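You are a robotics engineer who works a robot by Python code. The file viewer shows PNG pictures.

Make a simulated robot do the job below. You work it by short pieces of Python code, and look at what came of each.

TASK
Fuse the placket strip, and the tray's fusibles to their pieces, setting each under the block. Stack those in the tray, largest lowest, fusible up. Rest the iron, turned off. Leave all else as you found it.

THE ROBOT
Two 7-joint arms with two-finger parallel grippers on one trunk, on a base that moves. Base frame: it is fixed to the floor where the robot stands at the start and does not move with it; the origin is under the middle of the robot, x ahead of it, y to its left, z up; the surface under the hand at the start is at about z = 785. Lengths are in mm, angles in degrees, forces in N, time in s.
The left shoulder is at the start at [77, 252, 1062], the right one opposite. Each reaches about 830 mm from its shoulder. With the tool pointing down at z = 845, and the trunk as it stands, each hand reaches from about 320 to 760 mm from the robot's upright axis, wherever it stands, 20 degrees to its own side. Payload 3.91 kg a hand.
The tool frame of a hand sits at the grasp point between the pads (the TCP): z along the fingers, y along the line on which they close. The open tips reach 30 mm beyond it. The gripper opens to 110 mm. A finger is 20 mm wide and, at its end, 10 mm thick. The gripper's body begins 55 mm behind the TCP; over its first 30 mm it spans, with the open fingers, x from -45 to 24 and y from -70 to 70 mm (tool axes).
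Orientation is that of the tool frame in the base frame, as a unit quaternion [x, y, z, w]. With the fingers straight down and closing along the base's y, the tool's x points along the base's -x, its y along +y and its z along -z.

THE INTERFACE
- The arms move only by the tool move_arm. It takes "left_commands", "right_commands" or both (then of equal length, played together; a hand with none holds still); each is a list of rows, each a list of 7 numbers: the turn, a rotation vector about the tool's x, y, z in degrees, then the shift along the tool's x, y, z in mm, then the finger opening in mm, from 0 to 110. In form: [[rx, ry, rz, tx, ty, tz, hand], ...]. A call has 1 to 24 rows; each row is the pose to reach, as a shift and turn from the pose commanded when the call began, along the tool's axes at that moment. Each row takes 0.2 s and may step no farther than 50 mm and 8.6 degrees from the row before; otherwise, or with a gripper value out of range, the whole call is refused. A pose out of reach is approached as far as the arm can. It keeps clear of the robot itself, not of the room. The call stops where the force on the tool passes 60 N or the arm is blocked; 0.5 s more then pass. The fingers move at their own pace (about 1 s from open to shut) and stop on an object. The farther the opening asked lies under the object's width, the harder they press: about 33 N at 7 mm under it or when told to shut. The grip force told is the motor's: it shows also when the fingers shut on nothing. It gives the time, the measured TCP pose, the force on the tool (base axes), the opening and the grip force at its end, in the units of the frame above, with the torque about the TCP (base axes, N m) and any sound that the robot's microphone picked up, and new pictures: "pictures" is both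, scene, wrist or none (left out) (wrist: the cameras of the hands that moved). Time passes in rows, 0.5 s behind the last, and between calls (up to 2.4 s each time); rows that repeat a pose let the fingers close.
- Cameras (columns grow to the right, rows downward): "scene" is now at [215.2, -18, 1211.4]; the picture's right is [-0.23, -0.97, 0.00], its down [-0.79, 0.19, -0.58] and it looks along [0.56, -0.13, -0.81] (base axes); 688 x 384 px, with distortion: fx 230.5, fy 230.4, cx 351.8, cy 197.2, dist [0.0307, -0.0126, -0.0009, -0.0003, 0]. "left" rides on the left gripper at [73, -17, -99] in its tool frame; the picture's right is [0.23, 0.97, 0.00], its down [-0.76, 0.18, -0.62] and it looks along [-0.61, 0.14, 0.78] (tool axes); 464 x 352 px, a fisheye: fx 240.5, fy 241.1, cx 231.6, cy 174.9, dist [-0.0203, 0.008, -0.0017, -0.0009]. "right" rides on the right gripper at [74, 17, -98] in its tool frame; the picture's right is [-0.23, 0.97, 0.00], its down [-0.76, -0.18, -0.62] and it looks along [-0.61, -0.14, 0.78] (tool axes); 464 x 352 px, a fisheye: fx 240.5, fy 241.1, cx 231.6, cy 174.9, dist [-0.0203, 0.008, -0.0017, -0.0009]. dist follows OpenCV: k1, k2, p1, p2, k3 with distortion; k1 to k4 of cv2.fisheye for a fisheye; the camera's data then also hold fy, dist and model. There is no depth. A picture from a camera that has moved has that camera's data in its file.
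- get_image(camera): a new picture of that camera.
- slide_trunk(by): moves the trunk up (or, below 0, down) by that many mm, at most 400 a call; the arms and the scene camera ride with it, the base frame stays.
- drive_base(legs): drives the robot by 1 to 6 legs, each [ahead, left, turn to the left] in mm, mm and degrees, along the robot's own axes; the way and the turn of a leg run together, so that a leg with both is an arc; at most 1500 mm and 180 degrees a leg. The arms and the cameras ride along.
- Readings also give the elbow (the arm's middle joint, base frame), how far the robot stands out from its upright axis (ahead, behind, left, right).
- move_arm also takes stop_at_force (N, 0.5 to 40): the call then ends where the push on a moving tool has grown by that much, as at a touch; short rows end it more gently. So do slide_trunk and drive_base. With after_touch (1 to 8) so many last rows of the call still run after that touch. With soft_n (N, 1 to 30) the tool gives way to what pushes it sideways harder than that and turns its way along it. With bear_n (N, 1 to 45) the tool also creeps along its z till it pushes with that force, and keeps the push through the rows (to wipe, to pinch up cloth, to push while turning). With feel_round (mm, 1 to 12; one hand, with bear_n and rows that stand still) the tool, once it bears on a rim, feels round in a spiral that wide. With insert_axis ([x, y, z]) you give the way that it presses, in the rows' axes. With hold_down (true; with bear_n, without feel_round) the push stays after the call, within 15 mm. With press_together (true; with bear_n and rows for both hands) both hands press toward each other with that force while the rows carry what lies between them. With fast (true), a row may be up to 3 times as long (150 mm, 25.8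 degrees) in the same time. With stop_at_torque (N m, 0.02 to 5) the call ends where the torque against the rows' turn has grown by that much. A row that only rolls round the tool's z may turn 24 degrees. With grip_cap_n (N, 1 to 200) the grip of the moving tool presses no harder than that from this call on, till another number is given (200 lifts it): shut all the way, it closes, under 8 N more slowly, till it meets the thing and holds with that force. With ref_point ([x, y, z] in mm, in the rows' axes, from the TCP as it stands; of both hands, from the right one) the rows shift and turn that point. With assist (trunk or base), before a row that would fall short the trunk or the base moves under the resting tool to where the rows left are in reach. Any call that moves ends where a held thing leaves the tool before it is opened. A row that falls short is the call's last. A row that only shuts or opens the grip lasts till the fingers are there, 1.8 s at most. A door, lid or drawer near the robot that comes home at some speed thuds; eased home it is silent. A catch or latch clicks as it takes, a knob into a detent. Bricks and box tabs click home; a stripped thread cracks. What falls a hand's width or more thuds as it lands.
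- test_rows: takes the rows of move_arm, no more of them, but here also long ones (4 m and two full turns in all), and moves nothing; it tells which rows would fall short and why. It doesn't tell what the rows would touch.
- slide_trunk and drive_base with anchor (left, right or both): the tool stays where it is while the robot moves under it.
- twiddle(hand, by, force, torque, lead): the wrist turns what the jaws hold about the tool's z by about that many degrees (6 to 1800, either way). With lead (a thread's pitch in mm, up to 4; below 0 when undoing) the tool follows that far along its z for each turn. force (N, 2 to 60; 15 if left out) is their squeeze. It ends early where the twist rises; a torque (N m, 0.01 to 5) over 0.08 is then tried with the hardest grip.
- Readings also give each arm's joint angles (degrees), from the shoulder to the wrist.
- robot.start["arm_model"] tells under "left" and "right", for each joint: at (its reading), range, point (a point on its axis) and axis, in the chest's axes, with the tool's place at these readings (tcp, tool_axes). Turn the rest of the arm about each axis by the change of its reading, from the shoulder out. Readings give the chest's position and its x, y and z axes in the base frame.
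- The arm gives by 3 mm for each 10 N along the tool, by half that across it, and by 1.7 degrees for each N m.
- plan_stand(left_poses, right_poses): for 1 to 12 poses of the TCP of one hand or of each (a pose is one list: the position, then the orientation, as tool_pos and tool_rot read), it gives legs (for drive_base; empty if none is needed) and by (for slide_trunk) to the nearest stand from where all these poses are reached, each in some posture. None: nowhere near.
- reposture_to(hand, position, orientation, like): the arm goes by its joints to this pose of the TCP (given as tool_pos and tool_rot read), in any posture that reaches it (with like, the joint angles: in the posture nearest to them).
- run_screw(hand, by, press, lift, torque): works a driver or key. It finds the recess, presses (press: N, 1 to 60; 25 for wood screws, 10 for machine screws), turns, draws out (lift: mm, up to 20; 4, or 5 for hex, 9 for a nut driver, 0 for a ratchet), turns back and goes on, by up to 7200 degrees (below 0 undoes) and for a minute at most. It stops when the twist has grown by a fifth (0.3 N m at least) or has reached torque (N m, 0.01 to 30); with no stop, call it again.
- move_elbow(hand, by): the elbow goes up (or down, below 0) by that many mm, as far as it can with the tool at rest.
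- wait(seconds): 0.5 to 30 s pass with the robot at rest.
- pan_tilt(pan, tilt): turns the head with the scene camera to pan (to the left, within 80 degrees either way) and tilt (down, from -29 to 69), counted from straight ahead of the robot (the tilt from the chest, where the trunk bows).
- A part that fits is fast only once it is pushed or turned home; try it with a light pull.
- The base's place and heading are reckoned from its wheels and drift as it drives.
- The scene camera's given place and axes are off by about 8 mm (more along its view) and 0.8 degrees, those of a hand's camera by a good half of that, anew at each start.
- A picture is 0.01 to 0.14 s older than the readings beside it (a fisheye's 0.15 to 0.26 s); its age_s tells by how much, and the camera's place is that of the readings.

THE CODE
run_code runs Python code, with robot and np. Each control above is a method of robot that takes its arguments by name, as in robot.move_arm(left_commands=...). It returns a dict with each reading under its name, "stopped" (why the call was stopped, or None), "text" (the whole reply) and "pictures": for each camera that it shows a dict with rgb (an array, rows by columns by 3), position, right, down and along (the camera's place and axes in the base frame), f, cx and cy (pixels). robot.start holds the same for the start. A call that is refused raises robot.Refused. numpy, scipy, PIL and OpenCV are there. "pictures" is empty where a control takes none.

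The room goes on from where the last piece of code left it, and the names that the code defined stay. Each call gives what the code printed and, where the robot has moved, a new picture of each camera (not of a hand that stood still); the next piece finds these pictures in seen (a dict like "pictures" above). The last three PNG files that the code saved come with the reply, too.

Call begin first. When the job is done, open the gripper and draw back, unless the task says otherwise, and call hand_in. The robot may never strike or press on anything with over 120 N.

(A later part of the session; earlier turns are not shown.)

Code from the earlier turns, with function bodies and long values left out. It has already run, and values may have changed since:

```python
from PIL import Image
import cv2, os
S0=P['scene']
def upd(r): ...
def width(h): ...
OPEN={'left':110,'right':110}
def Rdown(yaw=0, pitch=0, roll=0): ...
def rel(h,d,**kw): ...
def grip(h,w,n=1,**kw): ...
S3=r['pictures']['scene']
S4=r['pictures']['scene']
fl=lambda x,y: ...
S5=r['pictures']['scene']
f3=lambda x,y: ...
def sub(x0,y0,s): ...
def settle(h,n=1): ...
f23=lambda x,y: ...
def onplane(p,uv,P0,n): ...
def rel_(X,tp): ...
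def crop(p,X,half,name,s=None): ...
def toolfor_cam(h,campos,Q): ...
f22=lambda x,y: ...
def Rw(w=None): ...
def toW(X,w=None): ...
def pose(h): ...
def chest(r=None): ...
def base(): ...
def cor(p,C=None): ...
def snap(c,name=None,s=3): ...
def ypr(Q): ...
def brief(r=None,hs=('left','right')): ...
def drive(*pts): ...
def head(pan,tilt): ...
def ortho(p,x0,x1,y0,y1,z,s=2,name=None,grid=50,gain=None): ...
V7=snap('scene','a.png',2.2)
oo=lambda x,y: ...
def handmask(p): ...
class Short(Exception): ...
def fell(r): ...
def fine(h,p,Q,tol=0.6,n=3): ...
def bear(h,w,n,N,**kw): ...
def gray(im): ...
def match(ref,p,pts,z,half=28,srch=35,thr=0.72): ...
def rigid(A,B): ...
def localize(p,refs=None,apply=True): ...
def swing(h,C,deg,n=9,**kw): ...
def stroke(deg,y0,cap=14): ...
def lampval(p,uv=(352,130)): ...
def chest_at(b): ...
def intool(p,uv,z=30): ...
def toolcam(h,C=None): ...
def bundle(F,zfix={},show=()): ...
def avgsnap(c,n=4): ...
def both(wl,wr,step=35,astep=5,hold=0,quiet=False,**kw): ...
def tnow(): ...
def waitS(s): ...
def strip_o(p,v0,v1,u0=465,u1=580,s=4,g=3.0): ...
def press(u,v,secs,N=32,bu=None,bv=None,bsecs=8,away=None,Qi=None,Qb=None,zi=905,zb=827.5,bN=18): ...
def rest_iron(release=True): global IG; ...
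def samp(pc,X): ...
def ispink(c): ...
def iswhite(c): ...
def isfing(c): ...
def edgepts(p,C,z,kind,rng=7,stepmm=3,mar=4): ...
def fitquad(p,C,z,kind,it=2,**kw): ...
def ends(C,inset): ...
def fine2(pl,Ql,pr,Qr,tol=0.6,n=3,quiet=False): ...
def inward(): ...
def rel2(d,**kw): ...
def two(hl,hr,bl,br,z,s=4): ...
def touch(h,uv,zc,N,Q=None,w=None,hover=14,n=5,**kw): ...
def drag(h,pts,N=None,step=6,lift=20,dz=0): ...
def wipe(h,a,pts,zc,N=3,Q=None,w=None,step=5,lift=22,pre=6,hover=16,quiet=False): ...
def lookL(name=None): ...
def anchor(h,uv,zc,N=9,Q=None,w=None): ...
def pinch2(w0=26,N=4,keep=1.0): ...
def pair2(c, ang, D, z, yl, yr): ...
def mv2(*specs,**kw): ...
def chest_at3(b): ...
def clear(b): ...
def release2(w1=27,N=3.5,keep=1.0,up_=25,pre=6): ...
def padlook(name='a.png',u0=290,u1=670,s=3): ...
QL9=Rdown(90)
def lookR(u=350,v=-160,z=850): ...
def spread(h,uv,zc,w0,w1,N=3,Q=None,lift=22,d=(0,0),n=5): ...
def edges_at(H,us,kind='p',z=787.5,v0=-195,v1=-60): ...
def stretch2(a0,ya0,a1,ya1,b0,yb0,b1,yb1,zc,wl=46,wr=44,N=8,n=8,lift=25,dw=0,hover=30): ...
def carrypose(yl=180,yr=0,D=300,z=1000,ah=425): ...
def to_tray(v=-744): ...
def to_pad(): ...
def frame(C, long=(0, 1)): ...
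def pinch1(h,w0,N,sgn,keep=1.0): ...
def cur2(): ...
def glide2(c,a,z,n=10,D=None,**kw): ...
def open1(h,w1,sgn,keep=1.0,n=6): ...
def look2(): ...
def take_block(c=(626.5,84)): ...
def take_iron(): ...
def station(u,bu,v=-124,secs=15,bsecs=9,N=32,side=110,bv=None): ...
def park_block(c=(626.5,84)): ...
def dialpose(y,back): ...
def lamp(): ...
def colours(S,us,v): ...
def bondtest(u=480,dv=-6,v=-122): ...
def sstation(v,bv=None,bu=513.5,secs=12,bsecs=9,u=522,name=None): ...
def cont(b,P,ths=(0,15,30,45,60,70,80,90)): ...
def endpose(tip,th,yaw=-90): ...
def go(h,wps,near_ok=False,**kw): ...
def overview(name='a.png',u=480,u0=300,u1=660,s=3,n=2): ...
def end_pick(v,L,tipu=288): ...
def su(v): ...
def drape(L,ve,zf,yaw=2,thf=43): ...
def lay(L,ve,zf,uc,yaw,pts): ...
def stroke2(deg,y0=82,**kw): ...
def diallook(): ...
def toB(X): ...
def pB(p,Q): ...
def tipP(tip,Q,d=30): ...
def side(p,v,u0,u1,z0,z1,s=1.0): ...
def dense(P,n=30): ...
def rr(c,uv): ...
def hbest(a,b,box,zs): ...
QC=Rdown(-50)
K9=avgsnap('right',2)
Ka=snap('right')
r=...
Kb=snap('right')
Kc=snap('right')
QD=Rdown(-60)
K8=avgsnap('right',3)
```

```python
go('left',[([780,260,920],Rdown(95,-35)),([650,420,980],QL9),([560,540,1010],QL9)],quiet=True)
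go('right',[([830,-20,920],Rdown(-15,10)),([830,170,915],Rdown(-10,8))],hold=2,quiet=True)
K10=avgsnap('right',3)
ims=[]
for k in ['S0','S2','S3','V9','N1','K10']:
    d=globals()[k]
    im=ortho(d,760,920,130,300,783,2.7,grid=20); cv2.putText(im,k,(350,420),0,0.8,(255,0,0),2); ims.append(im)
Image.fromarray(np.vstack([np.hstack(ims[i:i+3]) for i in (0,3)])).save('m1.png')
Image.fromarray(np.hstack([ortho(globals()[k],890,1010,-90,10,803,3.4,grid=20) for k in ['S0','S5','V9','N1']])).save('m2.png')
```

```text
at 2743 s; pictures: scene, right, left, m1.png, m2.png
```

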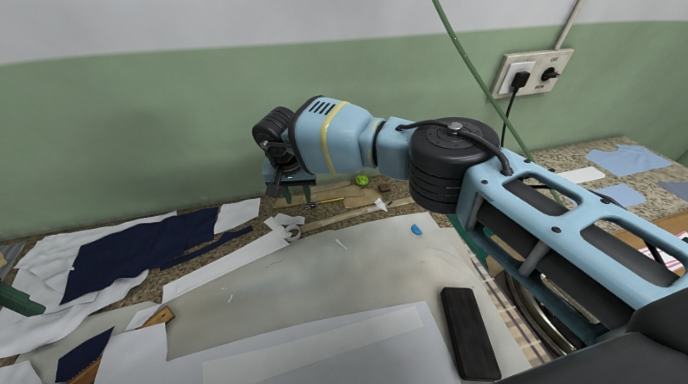

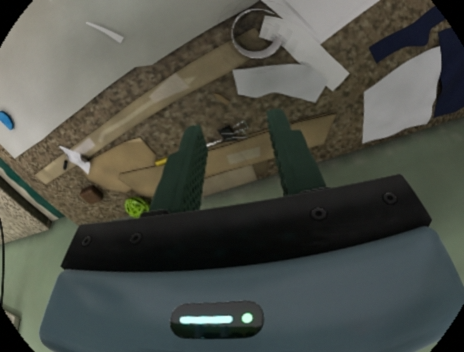

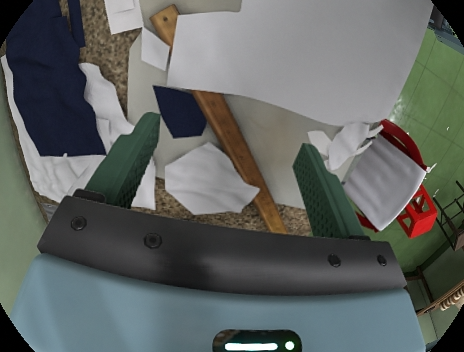

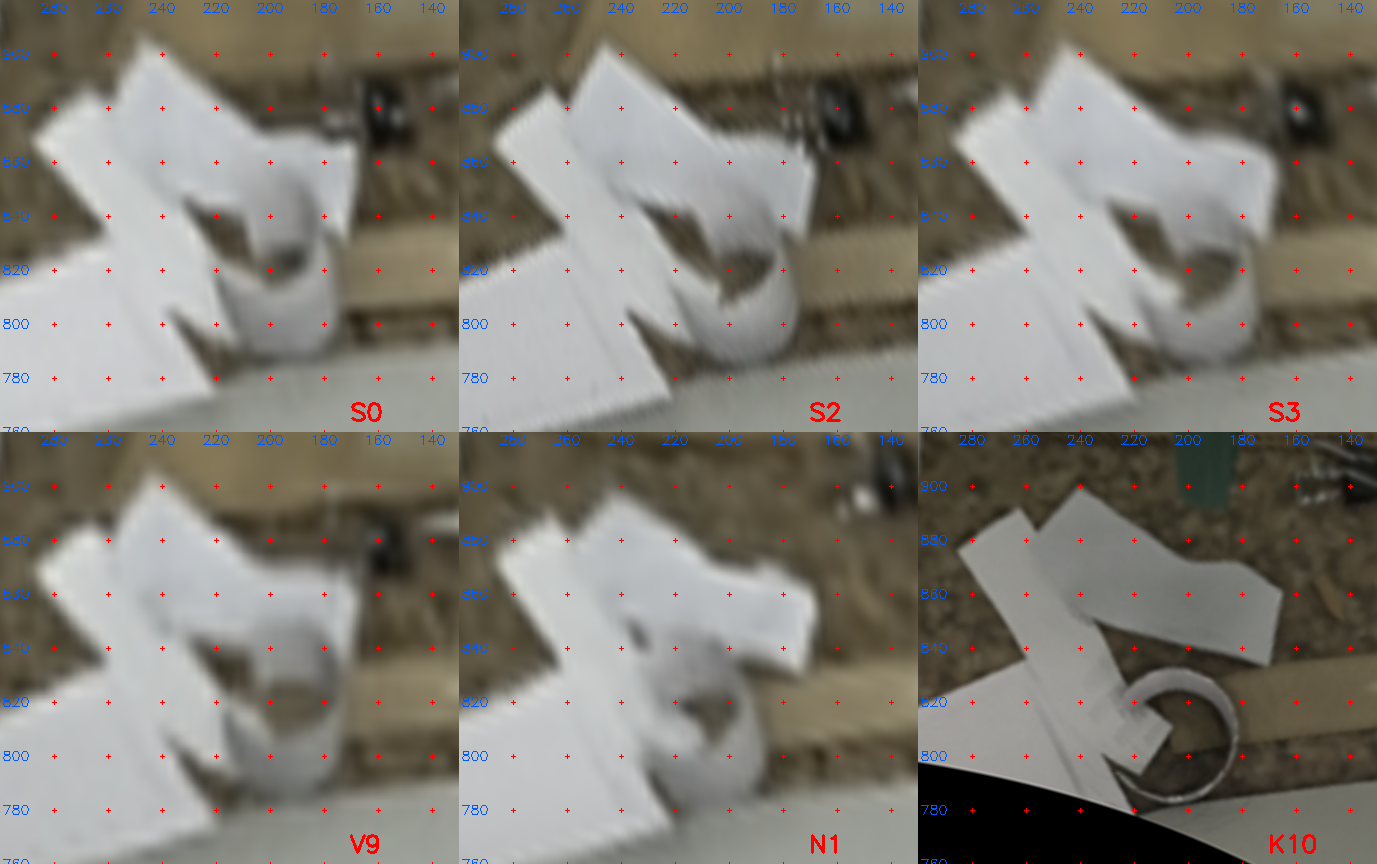

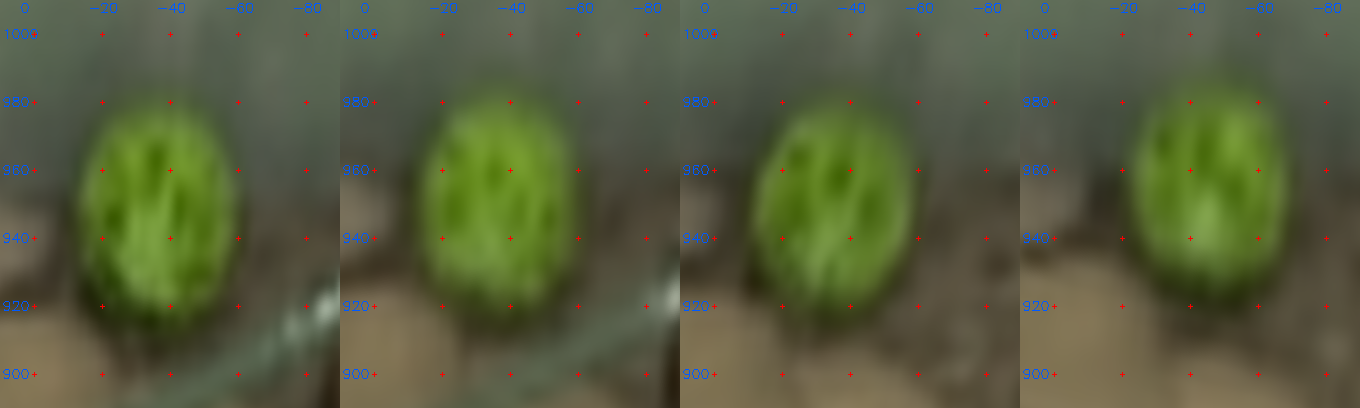

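```python
grip('right',60,1,grip_cap_n=200)
go('right',[([720,0,980],Rdown(-5,5)),([590,-70,1050],Rdown(0))],quiet=True)
drive((115,172,0),(115,0,0))
head(-13,46); N3=avgsnap('scene',4); localize(N3); print(base()); N3=avgsnap('scene',4)
drive((-110,-10,0),(-150,-600,0)); head(-10,48); p=snap('scene'); localize(p); print(base())
go('right',[([150,-1000,1060],Rdown(-20))],quiet=True)
N4=avgsnap('scene',4)
for k in ['S1','S4','V6','V7','V8']:
    d=globals()[k]; print(k,np.round(cor(d)['position']))
Image.fromarray(np.vstack([ortho(h,200,1000,-1450,-220,758,0.62,grid=100) for h in (S4,V7,N4)])).save('m1.png')
Image.fromarray(np.vstack([ortho(h,760,1000,-280,300,783,2,grid=50) for h in (S0,S3,N3)])).save('m2.png')
```

```text
t 2743.7 stop: - | base [191.4 171.    0.2] trunk 92.0
  right [829.8 170.9 912. ] ypr [-9.7  8.2  0.1] F [-0.2  0.3  0.1] T [0.01, 0.02, -0.01] w 59.5 g 0.0 J [112, -2, -98, 48, -94, 78, -120]
t 2749.2 stop: - | base [116.2   6.6   0.1] trunk 92.0
  left [ 482.4  373.6 1009.2] ypr [90.1 -0.  -0.2] F [-0.2 -0.2 -1. ] T [-0.01, 0.0, -0.02] w 87.7 g 0.2 J [96, 79, -62, 128, -87, 100, -41]
  right [ 513.6 -237.7 1053.9] ypr [ 0.3  0.1 -0.1] F [ 0.1 -0.1  0.7] T [-0.0, -0.04, 0.01] w 59.5 g 0.1 J [128, 58, -90, 125, -78, 95, -112]
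localize: 63/74, rms 1.1, turn -0.23, shift [ 1.5 -0.4] at [ 663.8 -170.2]
[118.5   8.   -0.1]
t 2757.3 stop: - | base [-149.2 -607.3    0.9] trunk 92.0
  left [ 213.2 -232.1 1009.7] ypr [90.9 -0.  -0.2] F [ 0.2 -0.  -0.6] T [-0.01, -0.02, -0.01] w 87.7 g 0.1 J [96, 79, -62, 128, -87, 100, -41]
  right [ 254.9 -845.  1054.6] ypr [ 1.1 -0.  -0.1] F [-0.4 -0.1  0.3] T [0.02, -0.0, 0.02] w 59.5 g 0.0 J [128, 58, -90, 125, -78, 95, -112]
localize: 76/95, rms 1.6, turn -0.70, shift [ 2.5 -1.2] at [ 574.9 -430.9]
[-148.8 -599.8    0.2]
S1 [ 202.  -21. 1218.]
S4 [ 159.  -53. 1376.]
V6 [ -41.  -66. 1342.]
V7 [  66. -646. 1330.]
V8 [  91. -458. 1320.]
at 2760 s; pictures: scene, right, left, m1.png, m2.png
```

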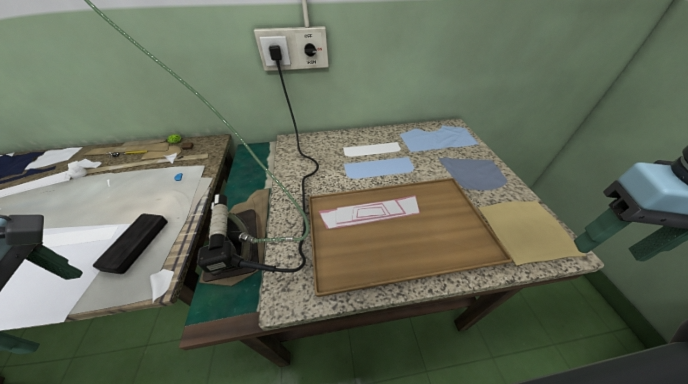

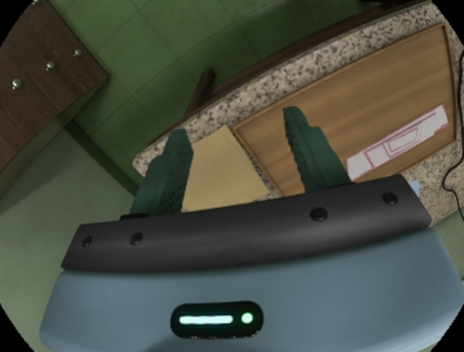

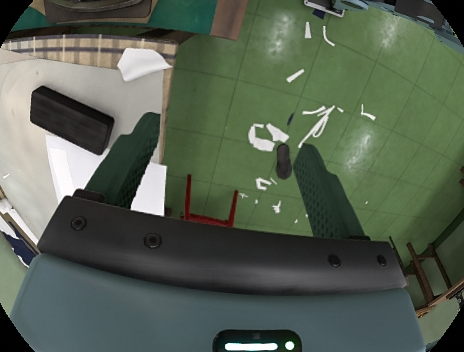

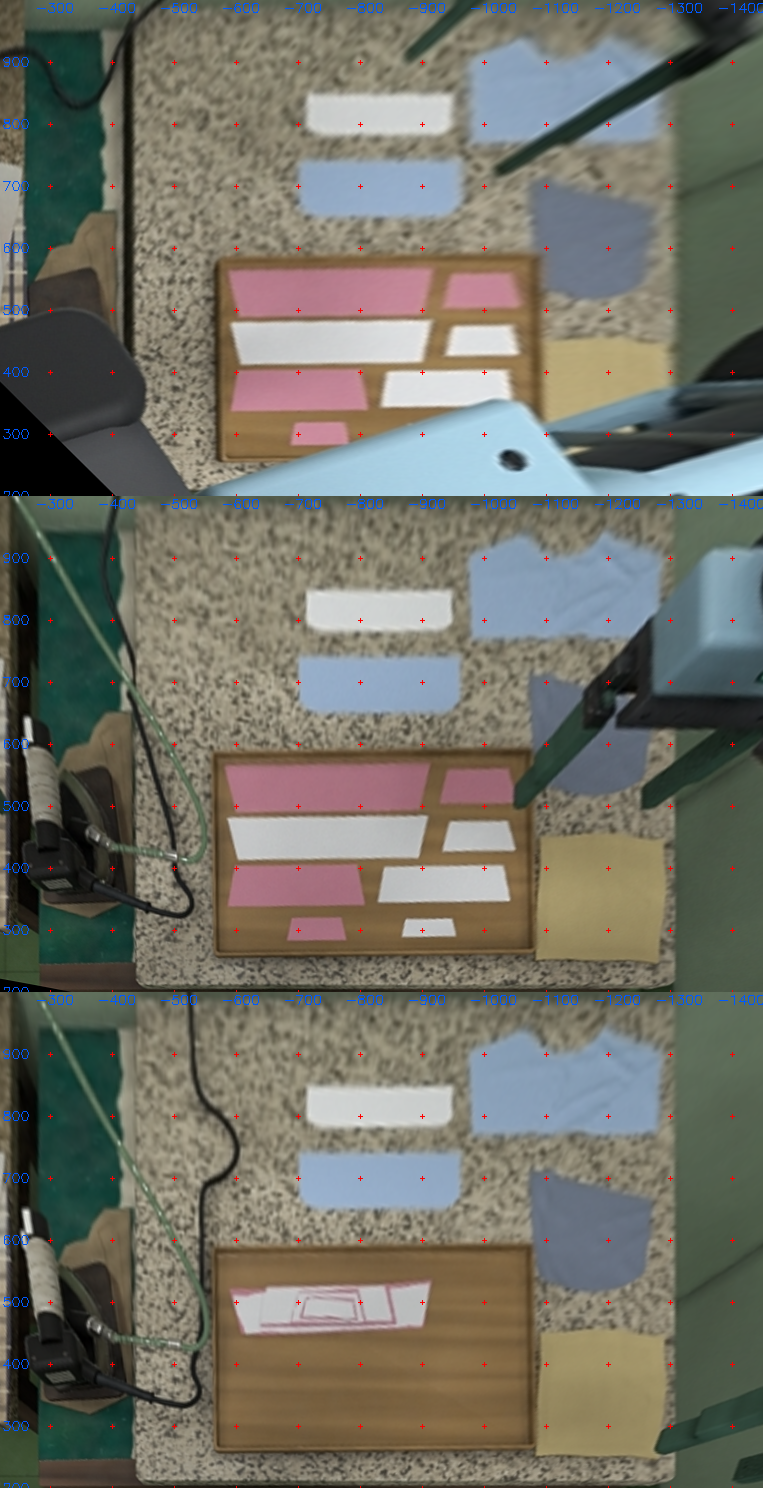

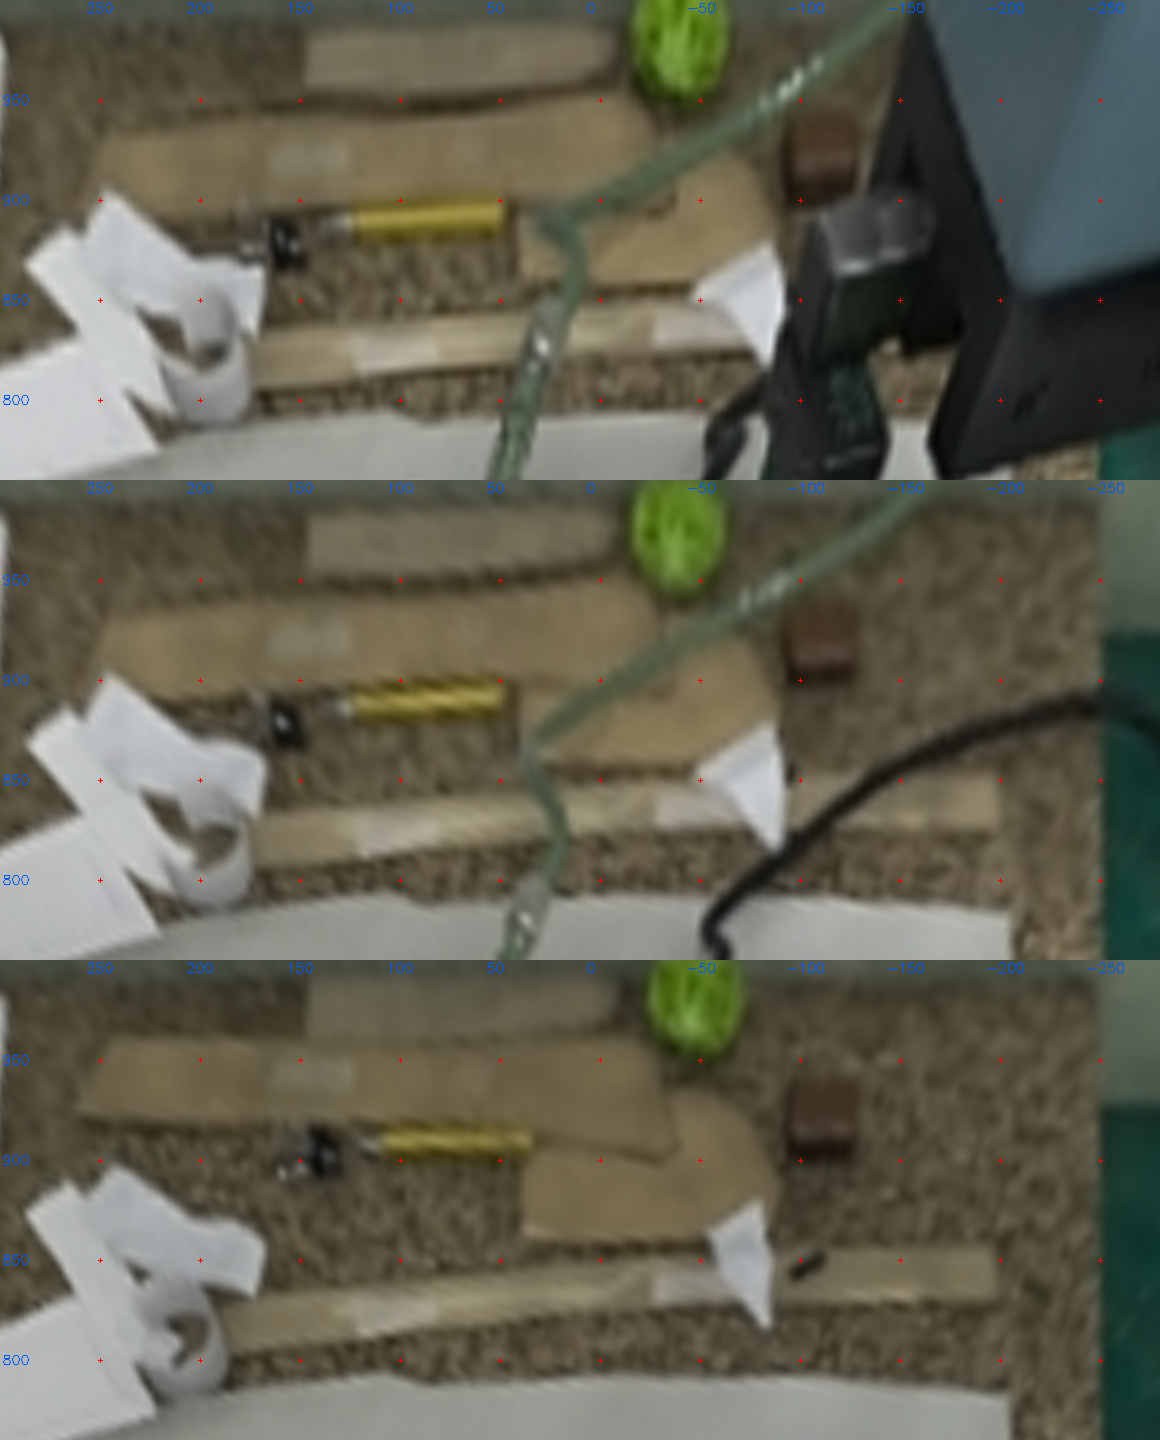

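```python
OPEN['left']=OPEN['right']=105
r=upd(robot.move_arm(left_commands=[[0,0,0,0,0,0,105]]*2,right_commands=[[0,0,0,0,0,0,105]]*2)); brief(r)
go('right',[([230,-860,1060],Rdown(0))],quiet=True)
drive((-150,-330,0)); head(0,50); p=snap('scene'); localize(p)
waitS(5)
N5=avgsnap('scene',5)
a=ortho(N3,300,680,-480,-220,750,2.4,grid=50); b=ortho(N5,300,680,-480,-220,750,2.4,grid=50)
Image.fromarray(np.hstack([a,b])).save('m1.png')
Image.fromarray(np.vstack([ortho(N3,440,600,-100,430,787,2.4,grid=50),ortho(N4,410,570,-1020,-490,765,2.4,grid=50)])).save('m2.png')
brief(None)
```

```text
t 2760.9 stop: - | base [-148.8 -599.8    0.2] trunk 92.0
  left [ 218.4 -229.3 1009.7] ypr [90.2  0.1 -0.1] F [-0.2 -0.2 -0.1] T [-0.04, 0.01, -0.01] w 104.8 g 0.1 J [96, 79, -62, 128, -87, 100, -41]
  right [ 150.  -996.4 1058. ] ypr [-20.3   0.1   0.1] F [ 0.1 -0.1 -0.1] T [0.0, 0.01, 0.01] w 104.4 g 0.0 J [129, 94, -85, 137, -76, 104, -115]
t 2765.1 stop: - | base [-147.9 -325.7    0.6] trunk 92.0
  left [ 216.5   43.2 1009.1] ypr [90.4  0.1 -0.2] F [0.4 0.2 0.5] T [-0.01, -0.02, 0.02] w 104.8 g 0.1 J [96, 79, -62, 128, -87, 100, -42]
  right [ 226.6 -589.2 1062.2] ypr [ 0.5 -0.1  0. ] F [-0.6 -0.9 -0.3] T [-0.05, -0.02, -0.01] w 104.4 g 0.1 J [124, 63, -83, 130, -76, 99, -112]
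localize: 74/92, rms 1.5, turn -0.33, shift [-1.1 -8.3] at [ 580.6 -291.6]
t 2771.2 stop: - | base [-149.2 -330.3    0.2] trunk 92.0
  left [ 216.2   35.6 1009.5] ypr [90.1  0.2 -0.2] F [-0.   0.1  0. ] T [0.01, -0.0, 0.01] w 104.8 g 0.1 J [96, 79, -62, 128, -87, 100, -41]
  right [ 223.9 -596.6 1061.6] ypr [ 0.2 -0.1  0. ] F [ 0.1 -0.  -0.1] T [0.01, 0.04, 0.06] w 104.4 g 0.2 J [124, 63, -83, 130, -76, 99, -112]
at 2771 s; pictures: scene, right, left, m1.png, m2.png
```

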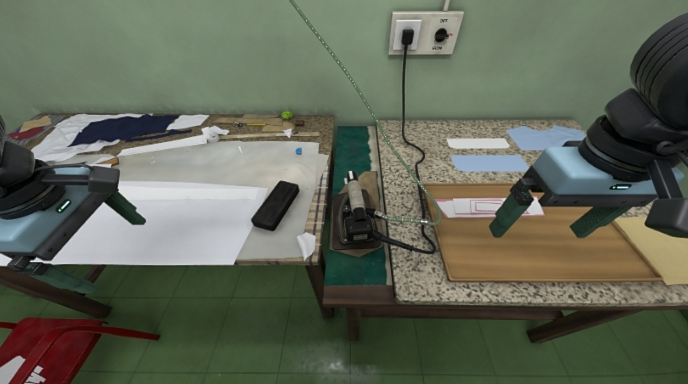

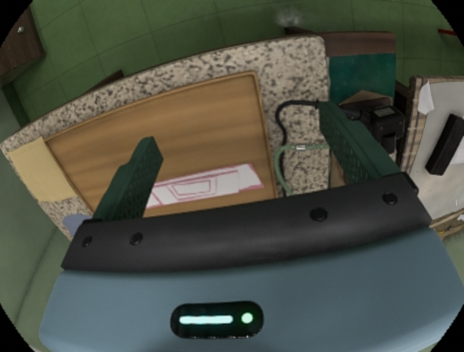

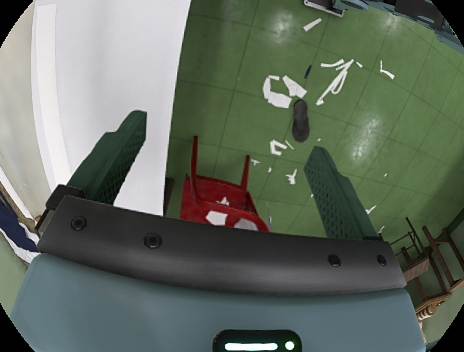

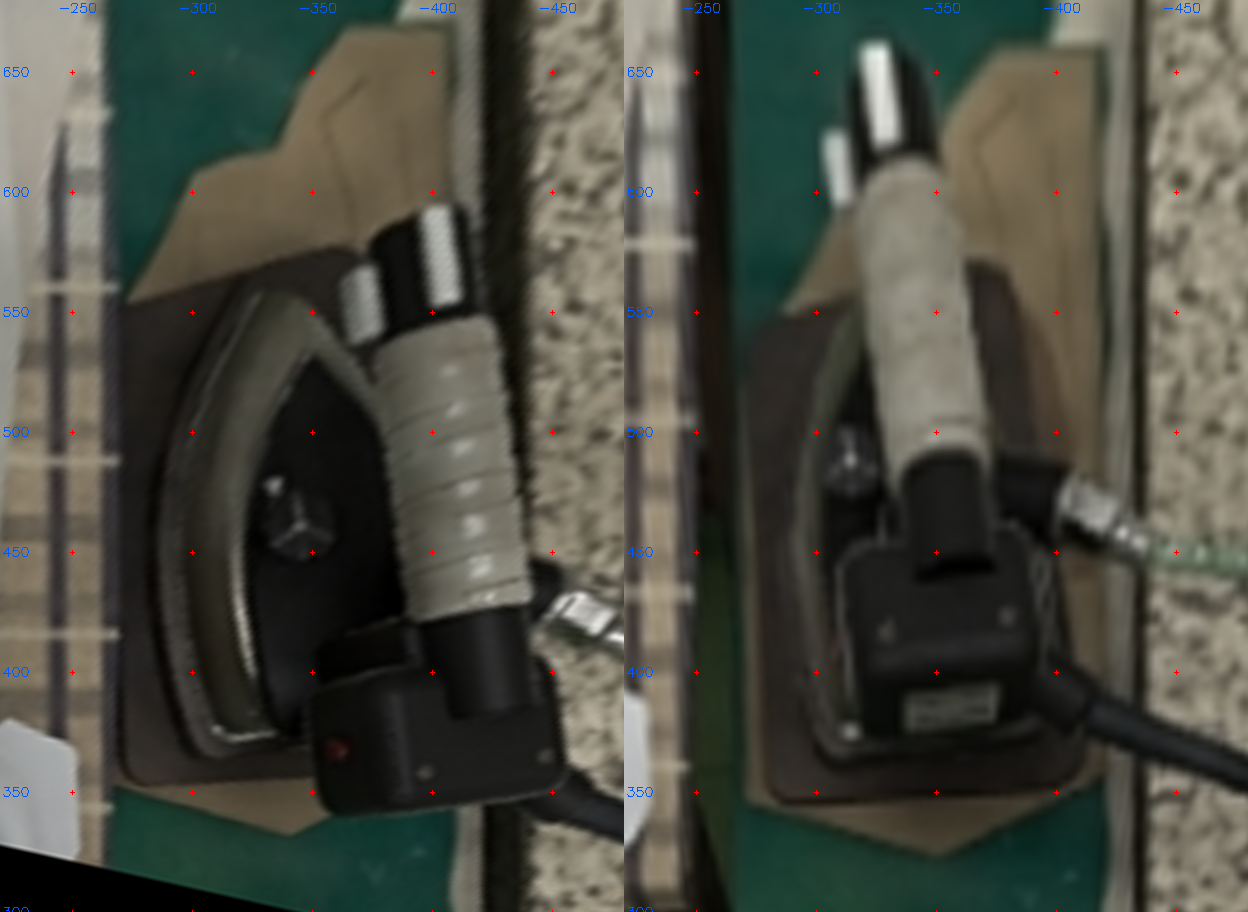

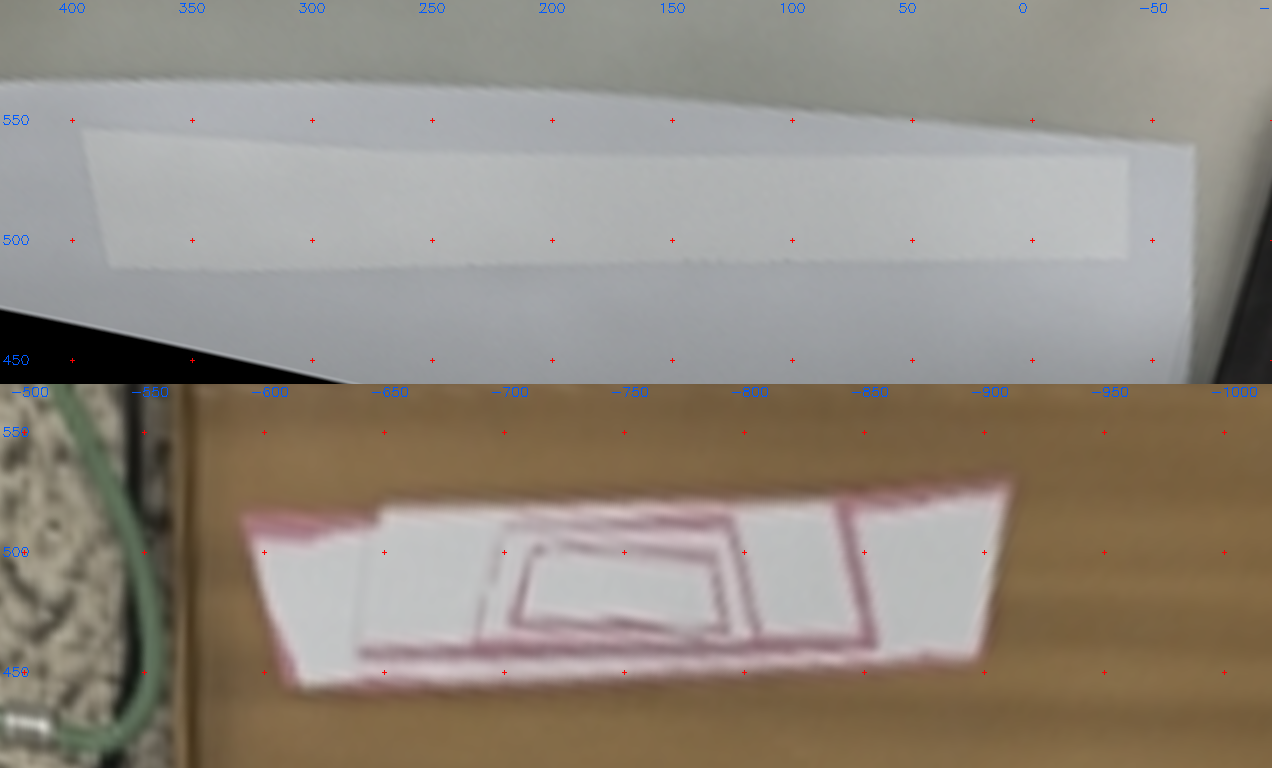

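Request:
hand_in()

```text
Handed in.
```

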